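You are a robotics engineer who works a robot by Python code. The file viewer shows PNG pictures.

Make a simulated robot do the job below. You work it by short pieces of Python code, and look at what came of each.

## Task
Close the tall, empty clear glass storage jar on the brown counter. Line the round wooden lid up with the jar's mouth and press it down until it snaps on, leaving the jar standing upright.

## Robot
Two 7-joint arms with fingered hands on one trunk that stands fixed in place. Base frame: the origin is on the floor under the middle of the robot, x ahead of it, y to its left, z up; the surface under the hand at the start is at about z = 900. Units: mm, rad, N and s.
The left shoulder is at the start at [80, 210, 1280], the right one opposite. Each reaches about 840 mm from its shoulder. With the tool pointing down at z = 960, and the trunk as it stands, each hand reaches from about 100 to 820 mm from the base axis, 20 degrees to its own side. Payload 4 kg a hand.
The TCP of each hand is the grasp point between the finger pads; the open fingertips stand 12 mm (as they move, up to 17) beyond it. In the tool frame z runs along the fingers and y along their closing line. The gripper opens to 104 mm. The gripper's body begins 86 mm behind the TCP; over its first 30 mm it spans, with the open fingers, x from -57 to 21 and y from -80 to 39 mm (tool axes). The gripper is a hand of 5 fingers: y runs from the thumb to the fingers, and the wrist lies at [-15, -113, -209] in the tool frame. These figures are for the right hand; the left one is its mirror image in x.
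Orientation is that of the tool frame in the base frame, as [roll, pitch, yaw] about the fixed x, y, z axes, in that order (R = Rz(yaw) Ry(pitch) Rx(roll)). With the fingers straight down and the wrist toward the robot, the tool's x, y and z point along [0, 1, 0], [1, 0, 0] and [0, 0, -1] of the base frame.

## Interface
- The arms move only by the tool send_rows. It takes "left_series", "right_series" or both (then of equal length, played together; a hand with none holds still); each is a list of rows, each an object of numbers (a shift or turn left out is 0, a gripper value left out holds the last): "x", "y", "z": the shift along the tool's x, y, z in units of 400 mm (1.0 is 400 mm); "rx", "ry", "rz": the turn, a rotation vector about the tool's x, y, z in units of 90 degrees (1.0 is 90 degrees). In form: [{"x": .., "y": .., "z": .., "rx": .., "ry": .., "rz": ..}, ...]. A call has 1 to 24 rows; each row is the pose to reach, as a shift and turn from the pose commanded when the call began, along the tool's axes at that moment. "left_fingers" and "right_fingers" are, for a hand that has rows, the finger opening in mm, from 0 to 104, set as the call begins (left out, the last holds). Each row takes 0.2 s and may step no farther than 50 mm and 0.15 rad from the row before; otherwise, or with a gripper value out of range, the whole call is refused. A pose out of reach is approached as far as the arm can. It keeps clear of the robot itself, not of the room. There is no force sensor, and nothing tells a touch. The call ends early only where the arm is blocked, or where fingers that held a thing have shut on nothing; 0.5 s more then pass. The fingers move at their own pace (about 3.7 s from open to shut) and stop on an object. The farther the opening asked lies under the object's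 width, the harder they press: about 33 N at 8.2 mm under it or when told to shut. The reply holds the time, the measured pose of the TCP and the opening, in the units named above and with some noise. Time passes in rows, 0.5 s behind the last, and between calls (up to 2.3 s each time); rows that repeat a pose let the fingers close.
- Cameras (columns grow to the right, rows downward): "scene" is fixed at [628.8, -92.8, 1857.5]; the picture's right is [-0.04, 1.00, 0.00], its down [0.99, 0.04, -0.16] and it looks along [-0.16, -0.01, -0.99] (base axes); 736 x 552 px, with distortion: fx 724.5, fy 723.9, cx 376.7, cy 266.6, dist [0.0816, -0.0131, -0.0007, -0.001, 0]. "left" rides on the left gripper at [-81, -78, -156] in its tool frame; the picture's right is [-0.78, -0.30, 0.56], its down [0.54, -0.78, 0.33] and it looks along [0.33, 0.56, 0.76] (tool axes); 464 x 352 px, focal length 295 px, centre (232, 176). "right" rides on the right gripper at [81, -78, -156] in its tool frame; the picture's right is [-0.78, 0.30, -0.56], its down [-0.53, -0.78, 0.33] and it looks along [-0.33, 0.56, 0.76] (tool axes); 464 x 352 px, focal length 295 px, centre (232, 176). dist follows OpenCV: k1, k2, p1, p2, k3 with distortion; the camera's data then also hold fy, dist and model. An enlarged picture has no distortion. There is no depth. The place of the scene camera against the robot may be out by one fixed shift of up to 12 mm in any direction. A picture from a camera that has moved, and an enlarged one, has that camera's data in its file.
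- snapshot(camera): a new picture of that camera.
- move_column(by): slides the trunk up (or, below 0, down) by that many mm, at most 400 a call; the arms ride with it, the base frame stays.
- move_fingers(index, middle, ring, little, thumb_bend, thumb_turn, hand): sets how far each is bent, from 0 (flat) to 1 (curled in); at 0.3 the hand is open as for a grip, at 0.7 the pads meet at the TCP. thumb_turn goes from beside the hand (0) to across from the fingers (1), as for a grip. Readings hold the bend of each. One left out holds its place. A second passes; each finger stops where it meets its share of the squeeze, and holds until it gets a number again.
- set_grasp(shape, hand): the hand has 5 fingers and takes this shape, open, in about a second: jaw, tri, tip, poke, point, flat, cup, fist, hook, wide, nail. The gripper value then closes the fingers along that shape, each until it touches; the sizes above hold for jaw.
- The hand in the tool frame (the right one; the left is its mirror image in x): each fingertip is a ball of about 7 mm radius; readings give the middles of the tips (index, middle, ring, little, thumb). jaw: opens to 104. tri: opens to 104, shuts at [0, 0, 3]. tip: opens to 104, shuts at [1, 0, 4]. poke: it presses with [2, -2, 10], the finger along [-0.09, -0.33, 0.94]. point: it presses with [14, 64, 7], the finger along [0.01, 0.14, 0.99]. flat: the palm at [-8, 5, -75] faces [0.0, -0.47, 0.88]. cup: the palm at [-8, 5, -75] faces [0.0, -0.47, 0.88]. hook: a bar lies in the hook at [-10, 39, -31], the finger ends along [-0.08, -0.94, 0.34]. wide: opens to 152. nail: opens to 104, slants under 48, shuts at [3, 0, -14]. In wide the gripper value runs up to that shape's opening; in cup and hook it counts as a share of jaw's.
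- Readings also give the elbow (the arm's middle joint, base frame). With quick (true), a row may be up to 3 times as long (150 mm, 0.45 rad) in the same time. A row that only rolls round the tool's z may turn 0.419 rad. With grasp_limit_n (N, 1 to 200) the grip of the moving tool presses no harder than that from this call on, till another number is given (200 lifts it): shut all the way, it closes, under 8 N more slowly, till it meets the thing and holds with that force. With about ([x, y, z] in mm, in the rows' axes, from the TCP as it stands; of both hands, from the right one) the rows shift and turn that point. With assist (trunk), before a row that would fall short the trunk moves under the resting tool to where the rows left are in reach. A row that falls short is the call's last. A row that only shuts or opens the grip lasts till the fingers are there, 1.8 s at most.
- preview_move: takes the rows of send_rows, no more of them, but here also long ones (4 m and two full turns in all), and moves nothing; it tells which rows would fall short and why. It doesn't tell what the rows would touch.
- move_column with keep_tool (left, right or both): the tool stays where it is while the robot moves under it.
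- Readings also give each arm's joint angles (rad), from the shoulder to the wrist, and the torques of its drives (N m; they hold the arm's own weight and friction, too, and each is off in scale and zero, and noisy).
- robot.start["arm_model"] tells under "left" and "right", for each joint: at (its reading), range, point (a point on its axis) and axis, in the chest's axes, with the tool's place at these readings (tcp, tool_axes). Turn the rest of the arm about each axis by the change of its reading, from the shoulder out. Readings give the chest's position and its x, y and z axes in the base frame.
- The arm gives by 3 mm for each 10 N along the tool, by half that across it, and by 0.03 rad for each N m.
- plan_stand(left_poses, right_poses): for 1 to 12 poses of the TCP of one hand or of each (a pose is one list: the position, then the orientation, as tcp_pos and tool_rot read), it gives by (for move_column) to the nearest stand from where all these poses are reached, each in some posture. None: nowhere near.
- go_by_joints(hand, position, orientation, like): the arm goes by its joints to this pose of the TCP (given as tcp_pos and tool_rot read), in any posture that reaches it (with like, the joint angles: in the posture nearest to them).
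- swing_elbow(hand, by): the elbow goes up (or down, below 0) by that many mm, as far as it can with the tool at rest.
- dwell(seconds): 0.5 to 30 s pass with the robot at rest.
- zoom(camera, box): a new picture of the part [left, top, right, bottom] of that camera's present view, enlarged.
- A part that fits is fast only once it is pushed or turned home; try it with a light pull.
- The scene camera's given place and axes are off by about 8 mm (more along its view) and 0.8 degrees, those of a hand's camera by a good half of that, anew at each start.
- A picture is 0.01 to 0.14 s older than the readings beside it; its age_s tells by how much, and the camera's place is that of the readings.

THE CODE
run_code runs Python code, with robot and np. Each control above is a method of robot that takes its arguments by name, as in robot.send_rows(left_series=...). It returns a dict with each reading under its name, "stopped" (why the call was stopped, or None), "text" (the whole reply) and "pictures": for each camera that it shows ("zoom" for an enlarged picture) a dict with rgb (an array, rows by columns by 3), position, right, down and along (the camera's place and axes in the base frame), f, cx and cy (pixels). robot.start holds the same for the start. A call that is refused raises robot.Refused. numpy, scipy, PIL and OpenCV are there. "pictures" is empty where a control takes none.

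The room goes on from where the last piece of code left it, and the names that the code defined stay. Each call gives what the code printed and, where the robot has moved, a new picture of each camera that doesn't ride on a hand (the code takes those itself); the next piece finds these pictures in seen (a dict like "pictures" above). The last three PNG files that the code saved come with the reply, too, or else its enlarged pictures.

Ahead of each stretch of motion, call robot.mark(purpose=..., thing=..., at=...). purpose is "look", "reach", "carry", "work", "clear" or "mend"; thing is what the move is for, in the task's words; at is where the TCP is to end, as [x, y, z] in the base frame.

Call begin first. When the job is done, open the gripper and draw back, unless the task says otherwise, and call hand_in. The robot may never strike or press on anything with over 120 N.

Request:
begin()

```text
The code runs in /workdir/runs/start0.
time_s: 0.0
left_tcp_pos: [484.5, 128.2, 1212.6]
left_tool_rot: [-3.14, 0.0, 1.571]
left_grip_width: 103.6
left_shape: jaw
left_bend: [0.3, 0.3, 0.3, 0.3, 0.3, 0.97]
left_fingertips: [[-6.5, 57.9, 2.7], [10.3, 59.3, 4.5], [28.1, 59.7, -0.4], [42.8, 56.3, -19.5], [-0.3, -59.0, 2.0]]
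left_joint angles: [0.497, 1.417, -0.841, 1.861, 0.923, -2.016, 0.916]
left_joint torques: [-0.36, 11.35, 4.47, 0.63, -0.43, 0.54, -0.03]
left_elbow: [330.1, 364.8, 1219.8]
right_tcp_pos: [513.1, -297.5, 1284.6]
right_tool_rot: [-3.139, 0.002, 1.569]
right_grip_width: 103.5
right_shape: jaw
right_bend: [0.3, 0.3, 0.3, 0.3, 0.3, 0.97]
right_fingertips: [[5.7, 58.8, 3.1], [-10.8, 59.5, 3.7], [-27.3, 59.3, -0.1], [-43.8, 57.0, -19.4], [0.1, -59.1, 1.6]]
right_joint angles: [0.77, 1.492, -0.552, 1.574, 0.993, -2.016, 0.377]
right_joint torques: [-0.48, 15.7, 1.31, 0.43, -0.03, 0.83, -0.05]
right_elbow: [284.7, -427.8, 1241.8]
trunk travel left (down, up): [-655.0, 185.0]
chest position: [5.3, -0.5, 1279.2]
chest axes: [[1.0, -0.0002, -0.0029], [0.0002, 1.0, 0.0004], [0.0029, -0.0004, 1.0]]
at 0 s; pictures: scene
```

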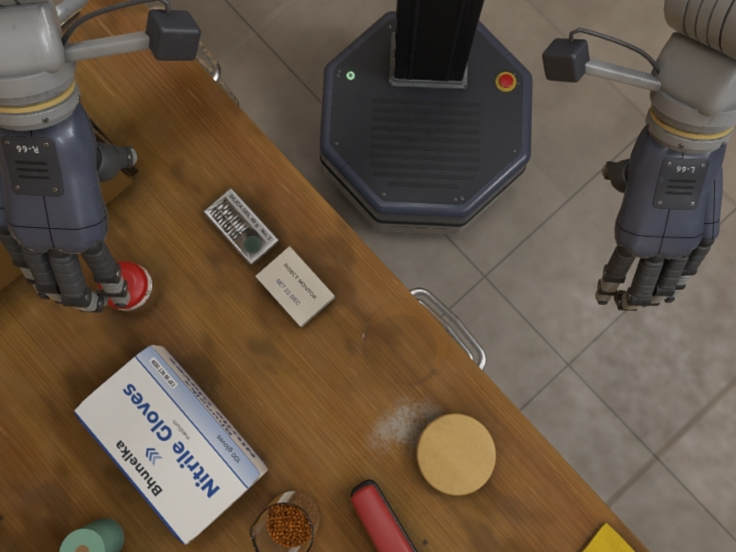

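```python
from PIL import Image
import cv2
print(robot.start.keys())
sc = robot.start['pictures']['scene']
print({k:v for k,v in sc.items() if k!='rgb'})
print(robot.start['arm_model'])
z = robot.zoom(camera='scene', box=[330,280,530,510])
Image.fromarray(z['pictures']['zoom']['rgb']).save('z1.png')
print({k:v for k,v in z['pictures']['zoom'].items() if k!='rgb'}, z['pictures']['zoom']['rgb'].shape)
for c in ['left','right']:
    s = robot.snapshot(camera=c)
    Image.fromarray(s['pictures'][c]['rgb']).save(c+'.png')
    print({k:v for k,v in s['pictures'][c].items() if k!='rgb'})
```

```text
dict_keys(['stopped', 'text', 'time_s', 'left_tcp_pos', 'left_tool_rot', 'left_grip_width', 'left_shape', 'left_bend', 'left_fingertips', 'left_joint angles', 'left_joint torques', 'left_elbow', 'right_tcp_pos', 'right_tool_rot', 'right_grip_width', 'right_shape', 'right_bend', 'right_fingertips', 'right_joint angles', 'right_joint torques', 'right_elbow', 'trunk travel left (down, up)', 'chest position', 'chest axes', 'pictures', 'arm_model'])
{'position': array([ 628.8,  -92.8, 1857.5]), 'right': array([-0.0418,  0.9991,  0.    ]), 'down': array([ 0.9864,  0.0413, -0.1594]), 'along': array([-0.1593, -0.0067, -0.9872]), 'f': 724.5, 'cx': 376.7, 'cy': 266.6, 'fy': 723.9, 'dist': array([ 0.0816, -0.0131, -0.0007, -0.001 ,  0.    ]), 'model': 'radial', 'age_s': 0.053}
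{'left': {'at': [0.49777, 1.41791, -0.84107, 1.8607, 0.92258, -2.01586, 0.91595], 'range': [[-1.8675, 1.8675], [-1.15192, 2.16421], [-2.56563, 2.56563], [0.03491, 2.56563], [-2.86234, 2.86234], [-2.00713, 2.00713], [-3.00197, 3.00197]], 'point': [[76.1, 210.6, 70.2], [76.3, 210.6, 0.2], [154.5, 253.0, -13.3], [328.1, 364.2, -58.0], [325.8, 290.0, 6.0], [361.8, 143.9, 143.8], [404.2, 143.9, 88.1]], 'axis': [[-0.0029, 0.0004, 1.0], [0.4775, -0.8786, 0.0018], [-0.8688, -0.4719, 0.1501], [0.2207, -0.6403, -0.7358], [-0.1763, 0.7157, -0.6757], [-0.6315, -0.6088, -0.4801], [-0.6056, 0.0006, 0.7958]], 'slides': [False, False, False, False, False, False, False], 'tcp': [476.2, 128.8, -64.9], 'tool_axes': [[0.0005, 1.0, -0.0003], [1.0, -0.0005, 0.0047], [0.0047, -0.0004, -1.0]]}, 'right': {'at': [0.77021, 1.49156, -0.5517, 1.57516, 0.99309, -2.01533, 0.37664], 'range': [[-1.8675, 1.8675], [-1.15192, 2.16421], [-2.56563, 2.56563], [0.03491, 2.56563], [-2.86234, 2.86234], [-2.00713, 2.00713], [-3.00197, 3.00197]], 'point': [[76.1, -209.4, 70.4], [76.3, -209.4, 0.4], [140.7, -271.9, -6.5], [282.8, -424.3, -39.6], [307.6, -378.5, 43.5], [390.8, -310.6, 216.9], [433.2, -310.6, 161.2]], 'axis': [[0.0029, -0.0004, -1.0], [-0.6962, -0.7178, -0.0017], [0.7158, -0.6941, -0.0767], [-0.5647, -0.6399, 0.5212], [0.4078, 0.3327, 0.8503], [0.2928, -0.9297, 0.2234], [0.6054, -0.0006, -0.7959]], 'slides': [False, False, False, False, False, False, False], 'tcp': [505.2, -295.7, 8.2], 'tool_axes': [[0.0, 1.0, -0.0008], [1.0, 0.0, 0.0045], [0.0045, -0.0008, -1.0]]}}
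{'position': array([ 628.8,  -92.8, 1857.5]), 'right': array([-0.0418,  0.9991,  0.    ]), 'down': array([ 0.9864,  0.0413, -0.1594]), 'along': array([-0.1593, -0.0067, -0.9872]), 'f': 1747.7, 'cx': 239.7, 'cy': -32.3, 'age_s': 0.053} (550, 736, 3)
{'position': array([ 405. ,   47.2, 1368.2]), 'right': array([-0.2981, -0.7744, -0.558 ]), 'down': array([-0.7754,  0.5374, -0.3315]), 'along': array([ 0.5566,  0.3339, -0.7608]), 'f': 295.1, 'cx': 232.0, 'cy': 176.0, 'age_s': 0.03}
{'position': array([ 435.1, -216.7, 1440.9]), 'right': array([ 0.298 , -0.775 ,  0.5572]), 'down': array([-0.7764, -0.5363, -0.3309]), 'along': array([ 0.5554, -0.334 , -0.7616]), 'f': 295.1, 'cx': 232.0, 'cy': 176.0, 'age_s': 0.047}
at 0 s; pictures: z1.png, left.png, right.png
```

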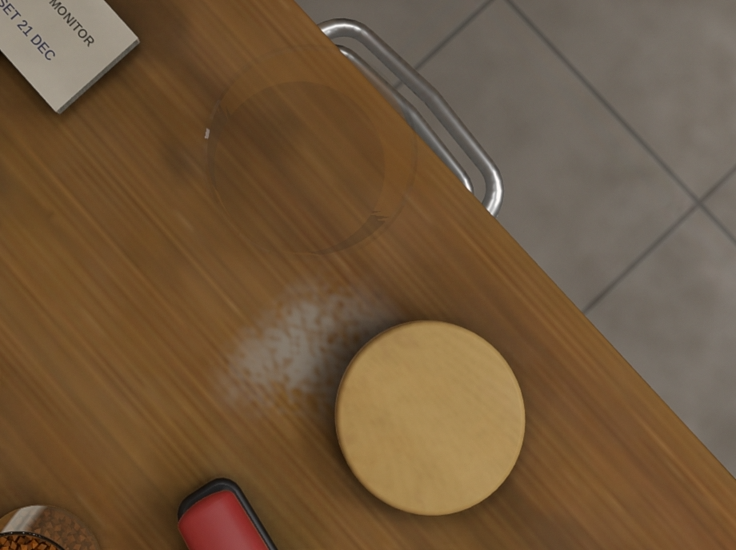

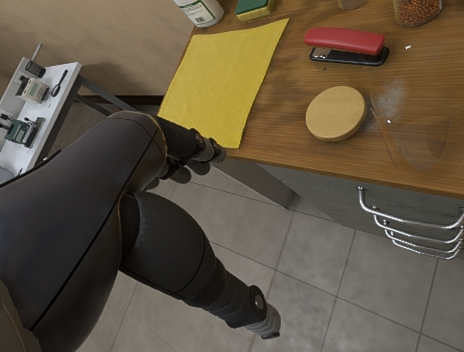

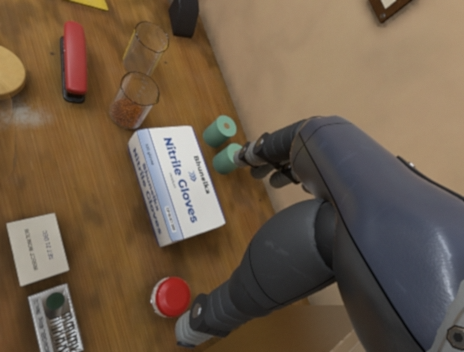

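```python
def zz(cam, box, name=None):
    z = robot.zoom(camera=cam, box=box)['pictures']['zoom']
    if name: Image.fromarray(z['rgb']).save(name)
    return z
L1 = zz('left',[290,60,464,190],'l1.png')
L2 = zz('left',[295,78,383,150],'l2.png')
S1 = zz('scene',[345,295,468,395],'s1.png')
for z in (L1,L2,S1): print({k:v for k,v in z.items() if k!='rgb'}, z['rgb'].shape)
```

```text
{'position': array([ 405. ,   47.2, 1368.2]), 'right': array([-0.2981, -0.7744, -0.558 ]), 'down': array([-0.7754,  0.5374, -0.3315]), 'along': array([ 0.5566,  0.3339, -0.7608]), 'f': 787.1, 'cx': -154.7, 'cy': 312.0, 'age_s': 0.03} (352, 464, 3)
{'position': array([ 405. ,   47.2, 1368.2]), 'right': array([-0.2981, -0.7744, -0.558 ]), 'down': array([-0.7754,  0.5374, -0.3315]), 'along': array([ 0.5566,  0.3339, -0.7608]), 'f': 1442.9, 'cx': -291.1, 'cy': 479.1, 'age_s': 0.03} (352, 464, 3)
{'position': array([ 628.8,  -92.8, 1857.5]), 'right': array([-0.0418,  0.9991,  0.    ]), 'down': array([ 0.9864,  0.0413, -0.1594]), 'along': array([-0.1593, -0.0067, -0.9872]), 'f': 3995.6, 'cx': 203.8, 'cy': -156.7, 'age_s': 0.053} (550, 736, 3)
at 0 s; pictures: l1.png, l2.png, s1.png
```

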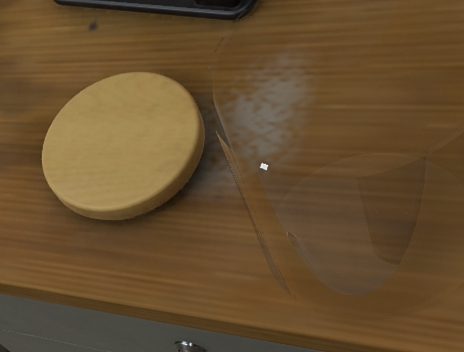

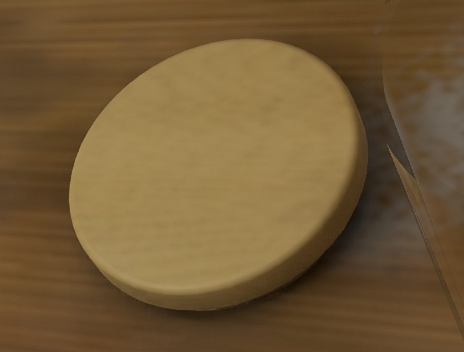

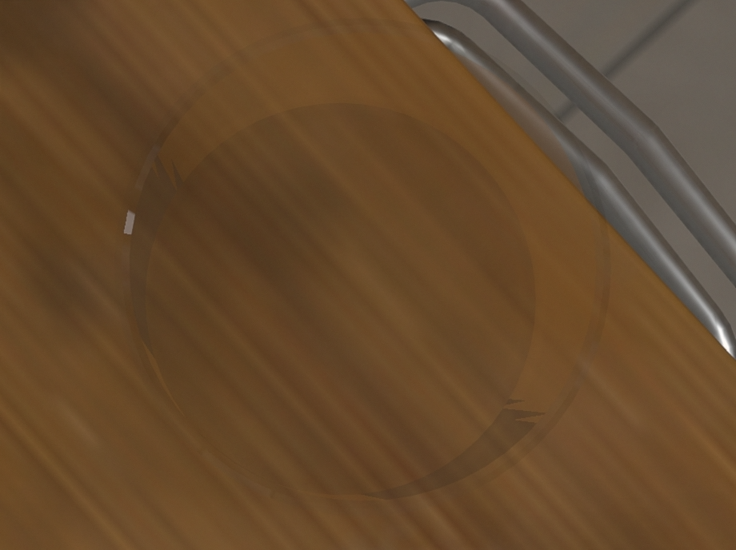

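```python
def zavg(cam, box, n=6):
    zs=[robot.zoom(camera=cam, box=box)['pictures']['zoom'] for _ in range(n)]
    z=dict(zs[0]); z['rgb']=np.mean([q['rgb'].astype(float) for q in zs],0)
    return z
def enh(rgb, name, sc=1.5, sig=25, gain=6):
    a=rgb.astype(np.float32)
    b=cv2.GaussianBlur(a,(0,0),sig)
    o=np.clip(128+gain*(a-b),0,255).astype(np.uint8)
    o=cv2.resize(o,None,fx=sc,fy=sc,interpolation=cv2.INTER_CUBIC)
    Image.fromarray(o).save(name); return o
def blue(rgb,name,sc=1.5):
    a=rgb.astype(np.float32)
    r=(a[...,2]+1)/(a[...,0]+1)
    lo,hi=np.percentile(r,[2,80])
    o=np.clip((r-lo)/(hi-lo)*220,0,255).astype(np.uint8)
    o=cv2.resize(o,None,fx=sc,fy=sc,interpolation=cv2.INTER_CUBIC)
    Image.fromarray(o).save(name); return o
S1=zavg('scene',[345,295,468,395])
L1=zavg('left',[330,50,464,185])
enh(S1['rgb'],'s1e.png'); blue(S1['rgb'],'s1b.png'); enh(L1['rgb'],'l1e.png',2.2,gain=5)
print({k:v for k,v in L1.items() if k!='rgb'})
```

```text
{'position': array([ 405. ,   47.2, 1368.2]), 'right': array([-0.2981, -0.7744, -0.558 ]), 'down': array([-0.7754,  0.5374, -0.3315]), 'along': array([ 0.5566,  0.3339, -0.7608]), 'f': 769.6, 'cx': -140.9, 'cy': 328.5, 'age_s': 0.03}
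at 0 s; pictures: s1e.png, s1b.png, l1e.png
```

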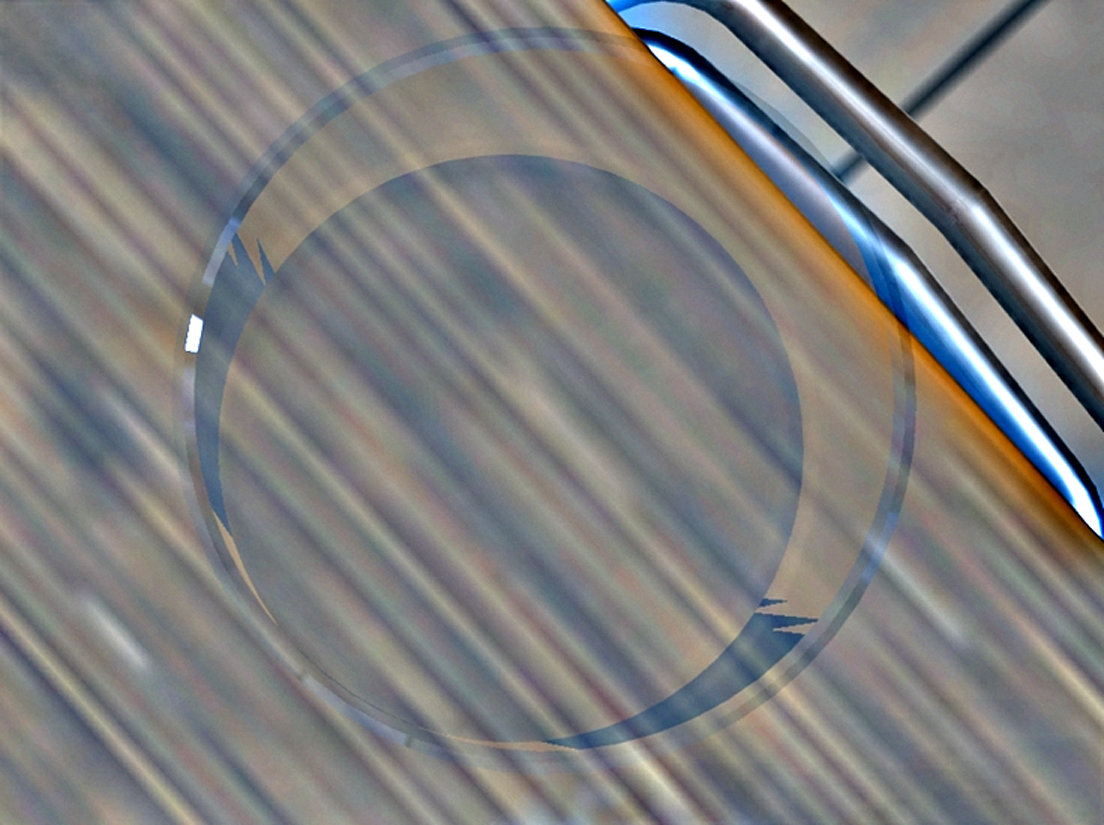

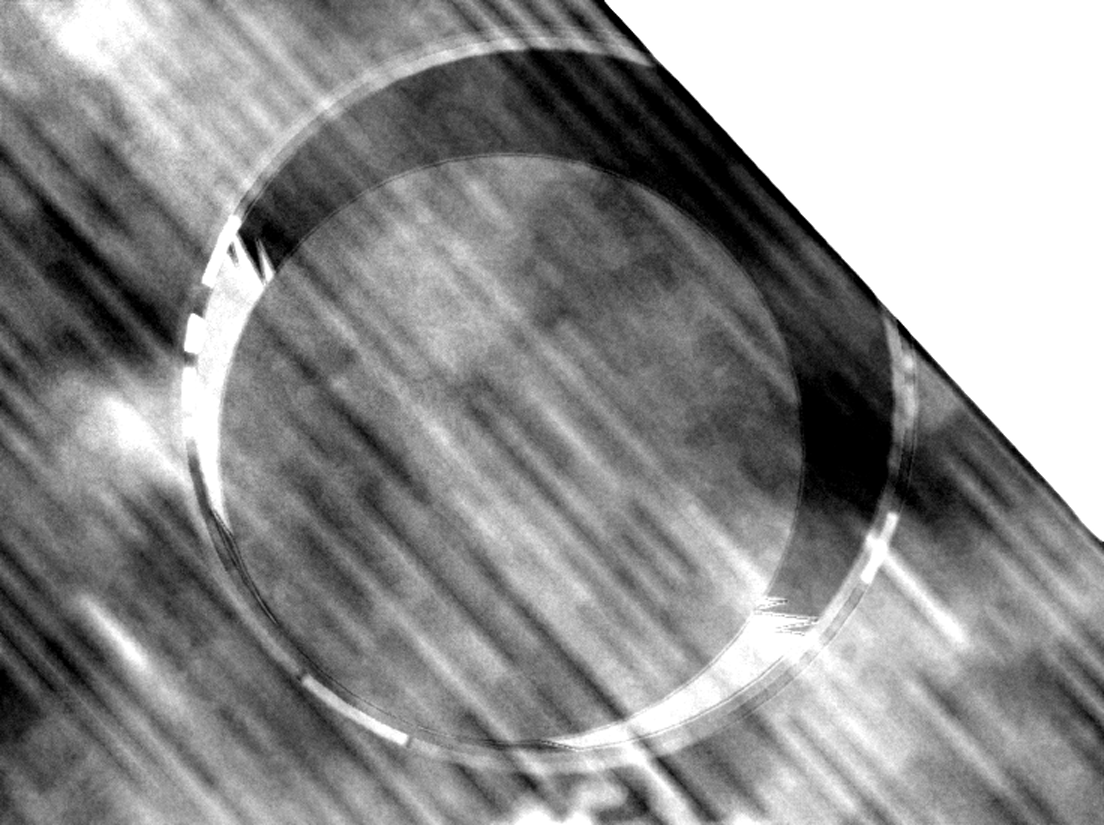

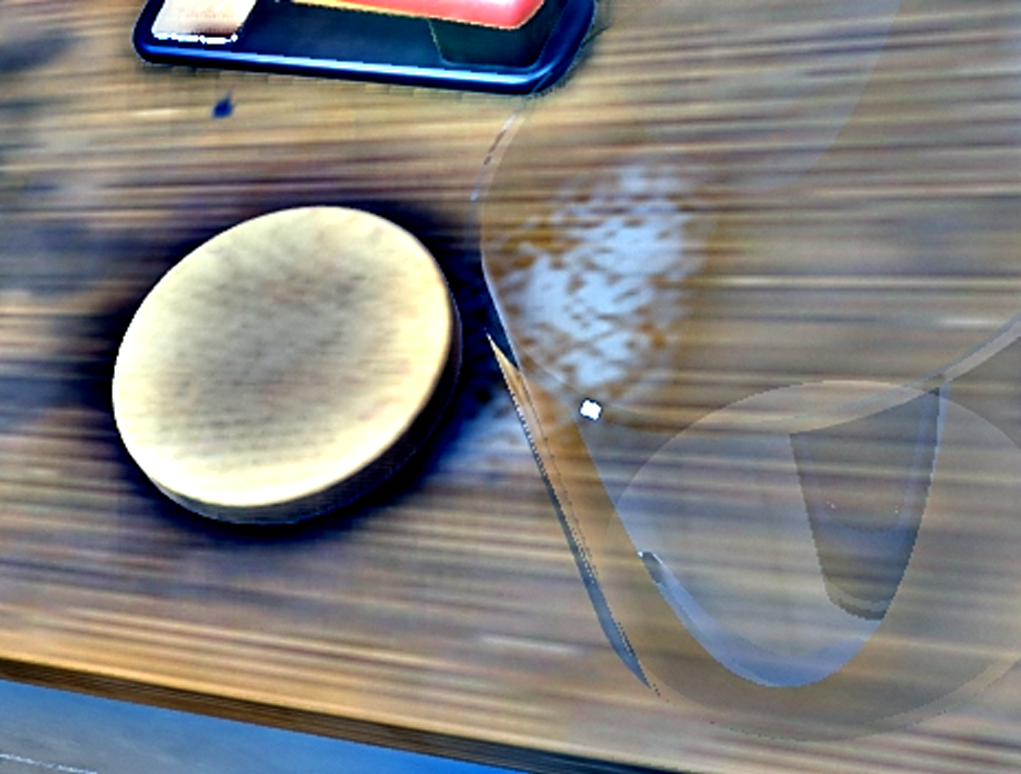

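```python
from scipy.spatial.transform import Rotation as Rot, Slerp
from scipy.optimize import least_squares
np.set_printoptions(precision=3,suppress=True,linewidth=150)
def ray(c,u,v):
    u=np.atleast_1d(u).astype(float);v=np.atleast_1d(v).astype(float)
    if 'dist' in c:
        K=np.array([[c['f'],0,c['cx']],[0,c['fy'],c['cy']],[0,0,1]])
        p=cv2.undistortPoints(np.stack([u,v],1)[:,None],K,c['dist'])[:,0]; a,b=p[:,0],p[:,1]
    else: a=(u-c['cx'])/c['f']; b=(v-c['cy'])/c['f']
    return c['along']+a[:,None]*c['right']+b[:,None]*c['down']
def onz(c,u,v,z):
    d=ray(c,u,v); t=(z-c['position'][2])/d[:,2]
    return c['position']+t[:,None]*d
def proj(c,P):
    P=np.atleast_2d(P)-c['position']
    a=P@c['right']/(P@c['along']); b=P@c['down']/(P@c['along'])
    if 'dist' in c:
        k1,k2,p1,p2,k3=c['dist']; r2=a*a+b*b; s=1+k1*r2+k2*r2*r2
        a,b=a*s+2*p1*a*b+p2*(r2+2*a*a), b*s+p1*(r2+2*b*b)+2*p2*a*b
    return np.stack([c['cx']+c['f']*a,c['cy']+c.get('fy',c['f'])*b],1)
def tri(obs):
    A=np.zeros((3,3));b=np.zeros(3)
    for c,u,v in obs:
        d=ray(c,u,v)[0]; d/=np.linalg.norm(d); M=np.eye(3)-np.outer(d,d); A+=M; b+=M@c['position']
    P=np.linalg.solve(A,b)
    return P,[np.linalg.norm(np.cross(P-c['position'],ray(c,u,v)[0]/np.linalg.norm(ray(c,u,v)[0]))) for c,u,v in obs]
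def fitc(P):
    A=np.c_[2*P[:,0],2*P[:,1],np.ones(len(P))]; s=np.linalg.lstsq(A,(P[:,:2]**2).sum(1),rcond=None)[0]
    r=np.sqrt(s[2]+s[0]**2+s[1]**2); return s[0],s[1],r,np.std(np.hypot(P[:,0]-s[0],P[:,1]-s[1])-r)
def lidcont(z,thr=None):
    a=cv2.GaussianBlur(z['rgb'].astype(np.float32),(0,0),1.0)
    m=((a[...,1]>thr)&(a[...,0]-a[...,2]>45)).astype(np.uint8)
    m=cv2.morphologyEx(m,cv2.MORPH_OPEN,np.ones((7,7),np.uint8))
    cs,_=cv2.findContours(m,cv2.RETR_EXTERNAL,cv2.CHAIN_APPROX_NONE)
    return max(cs,key=cv2.contourArea)[:,0].astype(float)
S2=zavg('scene',[395,408,518,500]); L2=zavg('left',[295,78,383,150])
S0=zavg('scene',[300,280,660,550]); L0=zavg('left',[250,0,464,200])
cs=lidcont(S2,108); cl=lidcont(L2,108)
for z in (905,915,925,935,945):
    print(z,np.array(fitc(onz(S2,cs[:,0],cs[:,1],z))),np.array(fitc(onz(L2,cl[:,0],cl[:,1],z))))
o=S2['rgb'].astype(np.uint8).copy(); o[cs[:,1].astype(int),cs[:,0].astype(int)]=[255,0,0]; Image.fromarray(o).save('a.png')
o=L2['rgb'].astype(np.uint8).copy(); o[cl[:,1].astype(int),cl[:,0].astype(int)]=[255,0,0]; Image.fromarray(cv2.resize(o,None,fx=2,fy=2)).save('b.png')
rs=np.array([[181,400],[917,400],[549,27],[232,215],[300,685],[408,747],[870,585],[375,68]])/1.5
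rl=np.array([[470,200],[485,155],[510,118],[585,418],[945,382],[1015,338],[790,433],[700,440]])/2.2
for z in (1050,1060,1070,1080,1090):
    print(z,np.array(fitc(onz(S1,rs[:,0],rs[:,1],z))),np.array(fitc(onz(L1,rl[:,0],rl[:,1],z))))
bs=np.array([[219,450],[804,450],[511,154],[275,277],[757,612],[630,720]])/1.5
bl=np.array([[620,500],[700,420],[830,380],[940,392],[1015,440]])/2.2
for z in (890,900,910,920):
    print(z,np.array(fitc(onz(S1,bs[:,0],bs[:,1],z))),np.array(fitc(onz(L1,bl[:,0],bl[:,1],z))))
Image.fromarray(S0['rgb'].astype(np.uint8)).save('c.png')
```

```text
905 [712.344  12.688  49.148   0.143] [733.502  21.541  51.189   0.324]
915 [711.467  11.58   48.632   0.142] [726.41   22.095  50.084   0.317]
925 [710.59   10.473  48.116   0.14 ] [719.318  22.649  48.979   0.31 ]
935 [709.713   9.365  47.6     0.139] [712.226  23.203  47.874   0.303]
945 [708.836   8.258  47.084   0.137] [705.134  23.756  46.769   0.296]
1050 [583.212 -62.231  49.756   0.47 ] [598.092 -55.708  52.01    0.231]
1060 [583.777 -62.609  49.14    0.464] [592.024 -52.474  50.376   0.224]
1070 [584.341 -62.988  48.524   0.458] [585.956 -49.24   48.741   0.216]
1080 [584.906 -63.366  47.908   0.453] [579.888 -46.006  47.107   0.209]
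1090 [585.47  -63.745  47.291   0.447] [573.819 -42.772  45.472   0.202]
890 [582.155 -61.627  47.011   0.116] [595.676 -55.845  48.706   0.24 ]
900 [582.637 -61.949  46.526   0.115] [591.689 -53.69   47.688   0.235]
910 [583.119 -62.272  46.04    0.113] [587.701 -51.535  46.669   0.23 ]
920 [583.601 -62.594  45.554   0.112] [583.714 -49.381  45.651   0.225]
at 0 s; pictures: a.png, b.png, c.png
```

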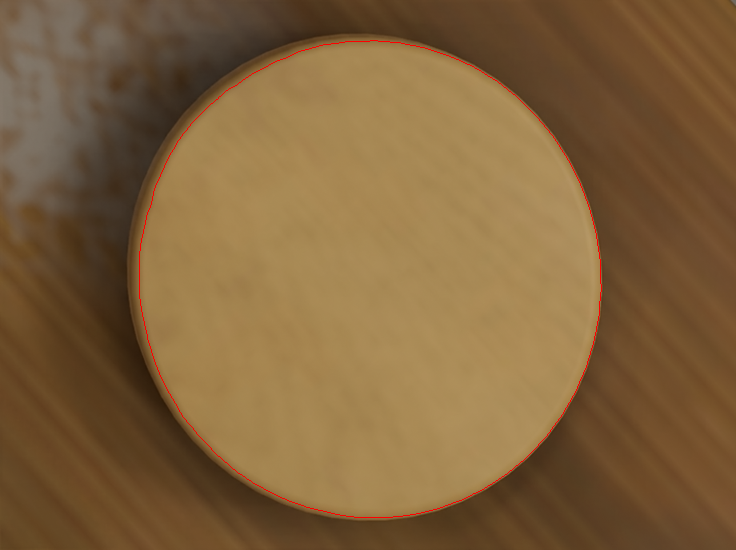

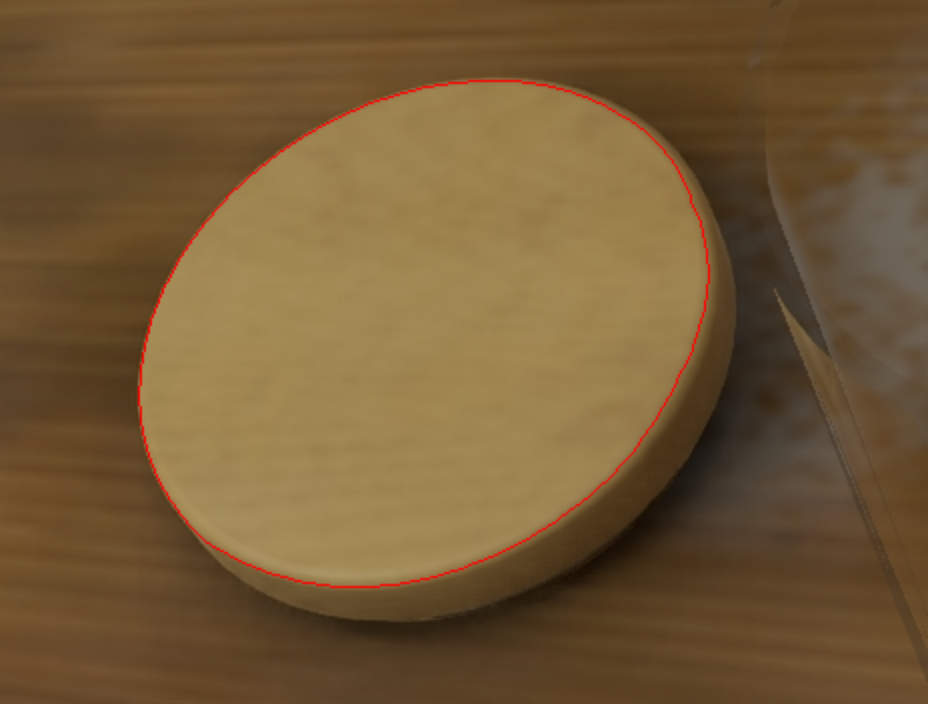

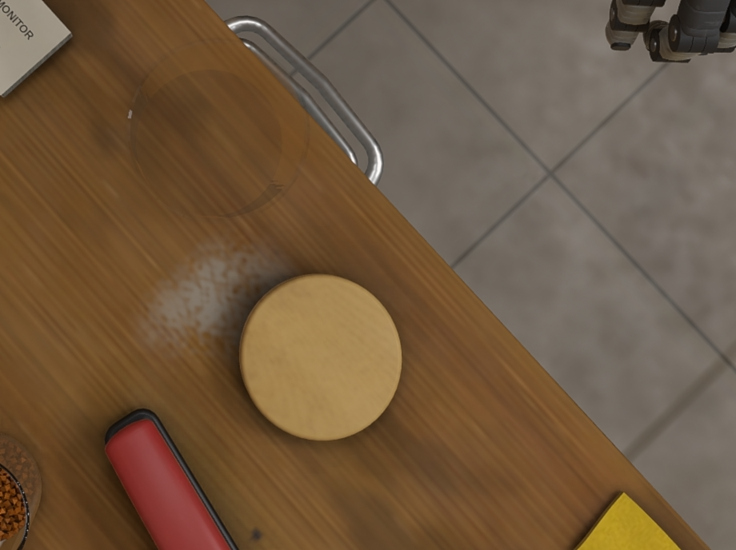

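```python
def Rdown(a_deg):
    a=np.radians(a_deg); y=np.array([np.cos(a),np.sin(a),0]); z=np.array([0,0,-1.]); return np.c_[np.cross(y,z),y,z]
def R_of(r,h='left'): return Rot.from_euler('xyz',r[h+'_tool_rot']).as_matrix()
cmd={'p':np.array(robot.start['left_tcp_pos']),'R':R_of(robot.start)}
def rows_for(poses,base=None):
    b=base or cmd; rows=[]
    for p,R in poses:
        d=b['R'].T@(np.array(p)-b['p'])/400; w=Rot.from_matrix(b['R'].T@R).as_rotvec()/(np.pi/2)
        rows.append(dict(x=float(d[0]),y=float(d[1]),z=float(d[2]),rx=float(w[0]),ry=float(w[1]),rz=float(w[2])))
    return rows
for a in (-50,-65,-80,-95):
    R=Rdown(a)
    poses=[([660,90,1150],R),([712,22,1000],R),([712,22,925],R),([712,22,1110],R),([585,-50,1110],R),([585,-50,1075],R)]
    r=robot.preview_move(left_series=rows_for(poses)); print(a,r['text'])
for nm,(u,v,z) in dict(stap1=(365,483,940),stap2=(415,550,915),stap3=(378,484,915),cloth=(606,524,910)).items(): print(nm,onz(sc,u,v,z)+[0,13,0])
```

```text
-50 every row is in reach
left fingertips at the last pose, as now bent (base frame): [[615.0, -98.0, 1072.0], [629.0, -88.0, 1071.0], [643.0, -78.0, 1075.0], [652.0, -66.0, 1095.0], [545.0, -5.0, 1073.0]]
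-65 left hand would fall short: row 2, 3, 4 (row 2: joint 4 at its end (1 is at the shoulder); short by 7.0 mm and 0.0 rad; another posture of the arm reaches the last pose; with assist the robot looks for a place from which the rows are in reach)
left fingertips at the last pose, as now bent (base frame): [[602.0, -105.0, 1072.0], [617.0, -99.0, 1071.0], [633.0, -93.0, 1075.0], [646.0, -83.0, 1094.0], [558.0, 4.0, 1073.0]]
-80 left hand would fall short: row 2, 3, 4 (row 2: joint 4 at its end (1 is at the shoulder); short by 76.0 mm and 0.0 rad; another posture of the arm reaches the last pose; with assist the robot looks for a place from which the rows are in reach)
left fingertips at the last pose, as now bent (base frame): [[587.0, -108.0, 1072.0], [604.0, -106.0, 1071.0], [620.0, -104.0, 1075.0], [635.0, -99.0, 1094.0], [572.0, 8.0, 1073.0]]
-95 left hand would fall short: row 1, 2, 3, 4, 5 (row 1: joint 4 at its end (1 is at the shoulder); short by 4.0 mm and 0.035 rad; another posture of the arm reaches the last pose; with assist the robot looks for a place from which the rows are in reach)
left fingertips at the last pose, as now bent (base frame): [[571.0, -107.0, 1072.0], [588.0, -110.0, 1071.0], [605.0, -112.0, 1075.0], [620.0, -111.0, 1094.0], [588.0, 9.0, 1073.0]]
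stap1 [[747.93  -88.999 940.   ]]
stap2 [[826.83  -24.399 915.   ]]
stap3 [[751.702 -72.976 915.   ]]
cloth [[785.937 210.126 910.   ]]
at 0 s; pictures: scene
```

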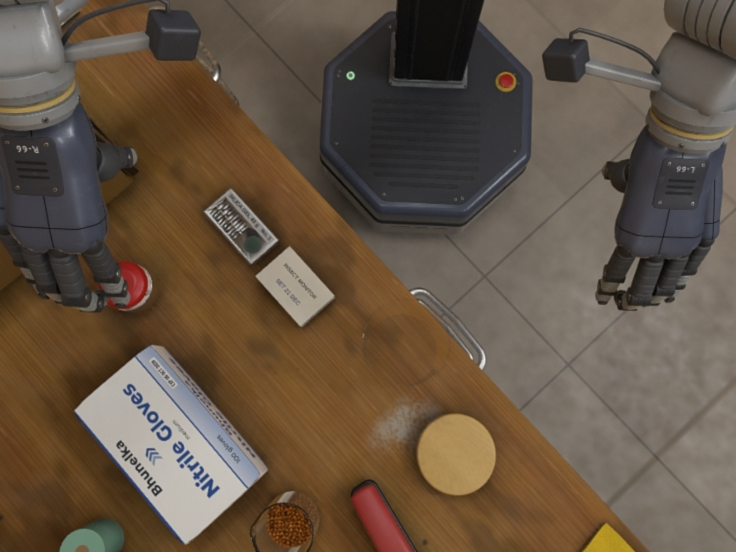

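```python
print('spot',tri([(S0,256,535),(L1,223/2.2,107/2.2)]))
Rr=robot.snapshot(camera='right')['pictures']['right']
print('redcap',tri([(sc,125,285),(Rr,173,297)]))
S3=zavg('scene',[0,60,300,330],3); Image.fromarray(S3['rgb'].astype(np.uint8)).save('a.png')
R3=zavg('right',[150,200,464,352],3); Image.fromarray(cv2.resize(R3['rgb'].astype(np.uint8),None,fx=1.6,fy=1.6)).save('b.png')
# keep well-resolved start views of the left camera for later calibration
s0=robot.snapshot(camera='left'); print(s0.keys())
V0=[zavg('left',b,4) for b in ([290,0,464,132],[290,90,464,222],[150,0,324,132])]
SS=[zavg('scene',b,4) for b in ([300,370,540,550],[200,200,440,380],[440,370,680,550])]
Image.fromarray(cv2.resize(V0[1]['rgb'].astype(np.uint8),None,fx=2,fy=2)).save('c.png')
```

```text
spot (array([820.306, -18.558, 910.26 ]), [np.float64(7.082927732929505), np.float64(7.082927732929411)])
redcap (array([ 520.022, -408.731,  957.847]), [np.float64(0.9149742185842772), np.float64(0.9149742185841866)])
dict_keys(['stopped', 'text', 'taken', 'pictures'])
at 0 s; pictures: a.png, b.png, c.png
```

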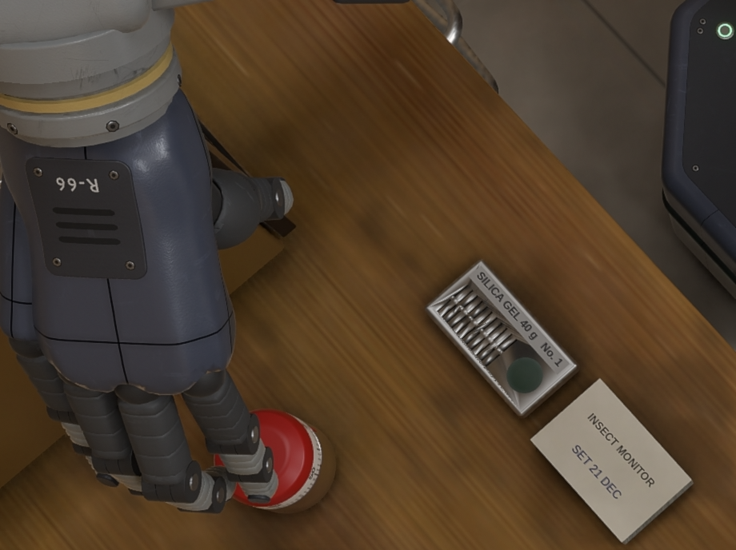

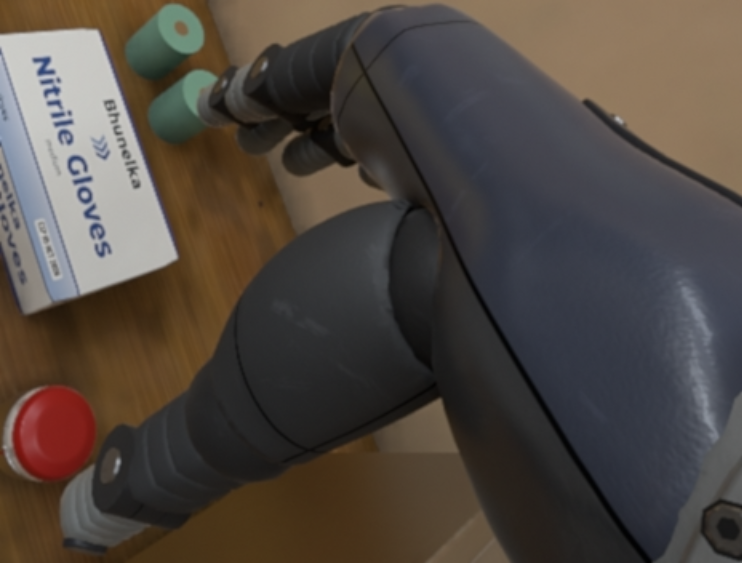

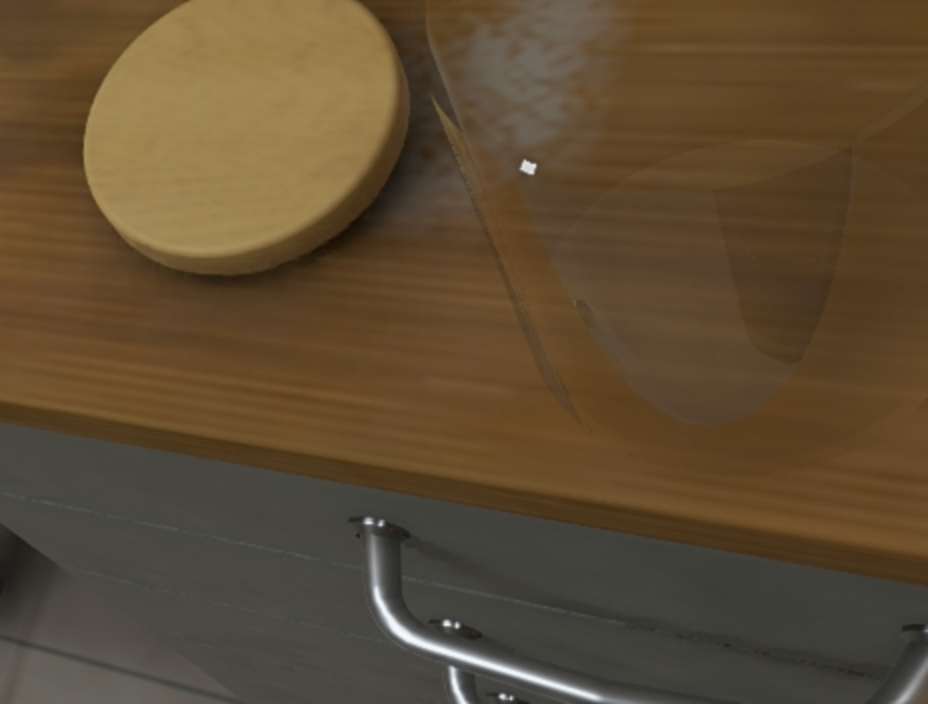

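```python
from scipy.interpolate import CubicSpline, PchipInterpolator
log=[]
def show(r):
    print('t',r.get('time_s'),'stopped',r['stopped'],'tcp',r['left_tcp_pos'],'rot',r['left_tool_rot'],'w',r['left_grip_width'])
    print(' q',r['left_joint angles'],'tau',r['left_joint torques'],'chest',r['chest position'])
    print(' tips',r['left_fingertips'],'bend',r['left_bend'])
def send(poses,**kw):
    r=robot.send_rows(left_series=rows_for(poses),**kw)
    log.append(r); show(r)
    if r['stopped'] is None and 'short' not in r['text']:
        cmd['p']=np.array(poses[-1][0],float); cmd['R']=poses[-1][1]
    else: print(r['text'])
    return r
def bez(ctrl,R1,n,R0=None,ease=True):
    P=np.array([cmd['p']]+list(ctrl),float); R0=cmd['R'] if R0 is None else R0
    ts=np.linspace(0,1,400); Q=[]
    for t in ts:
        q=P.copy()
        while len(q)>1: q=q[:-1]*(1-t)+q[1:]*t
        Q.append(q[0])
    Q=np.array(Q); s=np.r_[0,np.cumsum(np.linalg.norm(np.diff(Q,axis=0),axis=1))]; s=s/s[-1] if s[-1]>0 else ts
    sl=Slerp([0,1],Rot.from_matrix([R0,R1])); out=[]
    for i in range(1,n+1):
        u=i/n; u=(0.35*u+0.65*(3*u*u-2*u**3)) if ease else u; u=min(u,1.0)
        out.append((np.array([np.interp(u,s,Q[:,k]) for k in range(3)]),sl(u).as_matrix()))
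    return out
cmd={'p':np.array(robot.start['left_tcp_pos']),'R':Rdown(0)}
path=bez([[605,72,1160]],Rdown(-38),7)
print(robot.preview_move(left_series=rows_for(path+[([712,22,1000],Rdown(-50)),([712,22,925],Rdown(-50))]))['text'])
robot.mark(purpose='reach',thing='round wooden lid',at=[712,22,928])
r=robot.set_grasp(shape='wide',hand='left'); show(r); rW=r
rA=send(path,left_fingers=128)
print(rA['pictures'].keys())
A0=robot.snapshot(camera='left')['pictures']['left']
Image.fromarray(cv2.resize(A0['rgb'],None,fx=2,fy=2)).save('a.png')
```

```text
every row is in reach
left fingertips at the last pose, as now bent (base frame): [[742.0, -26.0, 922.0], [756.0, -16.0, 921.0], [769.0, -6.0, 925.0], [779.0, 6.0, 944.0], [671.0, 67.0, 923.0]]
t 0.9 stopped None tcp [484.1, 128.1, 1212.5] rot [-3.14, -0.001, 1.571] w 149.5
 q [0.497, 1.417, -0.841, 1.861, 0.923, -2.018, 0.916] tau [-0.44, 11.02, 4.44, 0.59, -0.47, 0.59, -0.04] chest [5.3, -0.5, 1279.2]
 tips [[-6.1, 82.5, -12.8], [10.6, 82.3, -11.7], [28.3, 80.0, -14.5], [44.9, 74.5, -34.2], [0.2, -82.5, -14.0]] bend [0.14, 0.17, 0.16, 0.04, 0.0, 1.0]
t 2.8 stopped None tcp [604.8, 72.6, 1159.9] rot [3.14, 0.001, 0.909] w 127.9
 q [0.405, 1.386, -0.949, 1.304, 1.136, -1.45, 0.061] tau [0.14, 14.63, 5.04, 2.49, 0.1, 0.95, 0.03] chest [5.8, -0.6, 1278.8]
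 tips [[-5.3, 70.0, -3.3], [11.3, 70.5, -4.2], [27.9, 72.1, -6.7], [43.1, 67.1, -27.1], [-0.3, -70.3, -6.3]] bend [0.24, 0.24, 0.22, 0.15, 0.0, 1.0]
dict_keys([])
at 3 s; pictures: scene, a.png
```

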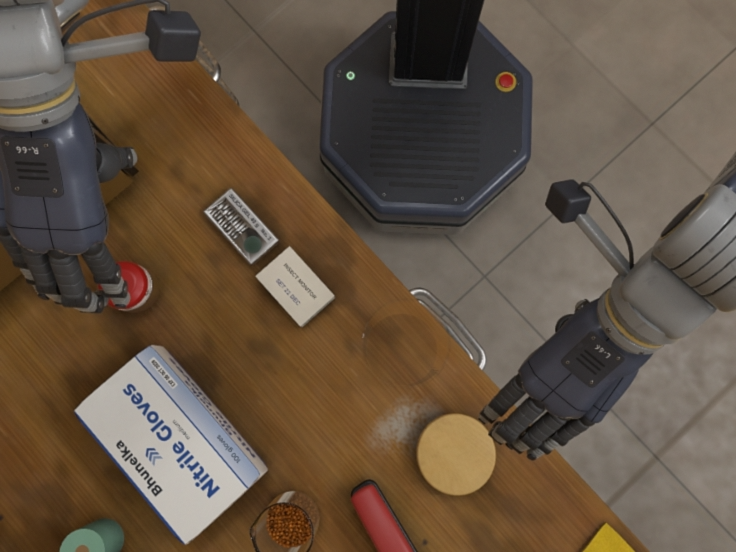

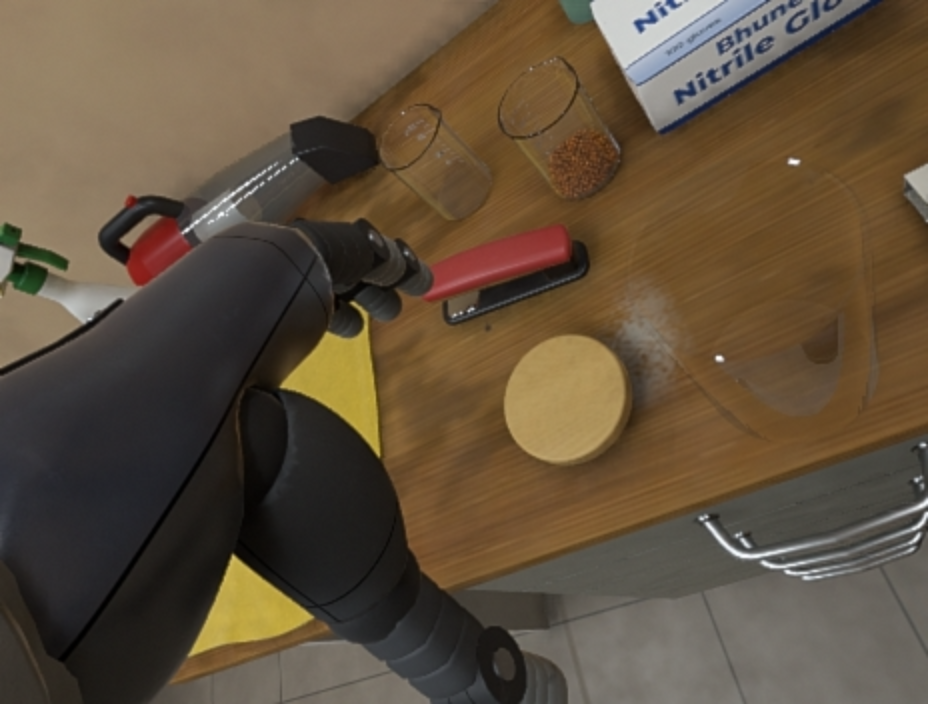

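```python
def zavg(cam, box, n=6):
    zs=[robot.zoom(camera=cam, box=box)['pictures']['zoom'] for _ in range(n)]
    z=dict(zs[0]); z['rgb']=np.mean([q['rgb'].astype(float) for q in zs],0)
    for k in ('position','right','down','along'): z[k]=np.mean([q[k] for q in zs],0)
    z['sd']=np.std([q['position'] for q in zs],0)
    return z
def mosaic(cam,box,nx,ny,scale,n=3):
    # stitched sharp view in the camera's own pinhole model
    base=robot.snapshot(camera=cam)['pictures'][cam]
    l,t,r,b=box; W=int((r-l)*scale); H=int((b-t)*scale)
    out=dict(base); out.pop('dist',None); out.pop('fy',None)
    out['f']=base['f']*scale; out['cx']=(base['cx']-l)*scale; out['cy']=(base['cy']-t)*scale
    acc=np.zeros((H,W,3)); wt=np.zeros((H,W,1)); Hh,Ww=base['rgb'].shape[:2]
    for i in range(nx):
        for j in range(ny):
            bx=[max(0,int(l+(r-l)*i/nx)-2),max(0,int(t+(b-t)*j/ny)-2),min(Ww,int(l+(r-l)*(i+1)/nx)+2),min(Hh,int(t+(b-t)*(j+1)/ny)+2)]
            z=zavg(cam,bx,n); s=out['f']/z['f']
            M=np.array([[s,0,out['cx']-s*z['cx']],[0,s,out['cy']-s*z['cy']]])
            m=np.zeros(z['rgb'].shape[:2],np.float32); m[3:-3,3:-3]=1; m=cv2.distanceTransform(m.astype(np.uint8),cv2.DIST_L2,3)
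            w=cv2.warpAffine(m,M,(W,H))[...,None]
            acc+=w*cv2.warpAffine(z['rgb'],M,(W,H),flags=cv2.INTER_LINEAR); wt+=w
    out['rgb']=acc/np.maximum(wt,1e-6); return out
AJ=mosaic('left',[296,65,456,230],2,3,5.5)
AL=zavg('left',[238,162,336,236])
VA=[zavg('left',b,4) for b in ([290,0,464,132],[290,110,464,242],[160,60,334,192],[160,160,334,292])]
print(AL['sd'],AL['position'])
enh(AJ['rgb'],'a.png',1.0,gain=5); blue(AJ['rgb'],'b.png',1.0)
Image.fromarray(cv2.resize(AL['rgb'].astype(np.uint8),None,fx=2,fy=2)).save('c.png')
ca=lidcont(AL,108)
for z in (915,925,930,935,945):
    print(z,np.array(fitc(onz(AL,ca[:,0],ca[:,1],z))),np.array(fitc(onz(L2,cl[:,0],cl[:,1],z))))
```

```text
[0. 0. 0.] [ 494.1   57.7 1315.6]
915 [724.189  20.148  50.361   0.287] [726.41   22.095  50.084   0.317]
925 [718.445  21.086  49.104   0.28 ] [719.318  22.649  48.979   0.31 ]
930 [715.573  21.554  48.475   0.277] [715.772  22.926  48.426   0.307]
935 [712.701  22.023  47.847   0.273] [712.226  23.203  47.874   0.303]
945 [706.958  22.961  46.59    0.266] [705.134  23.756  46.769   0.296]
at 3 s; pictures: a.png, b.png, c.png
```

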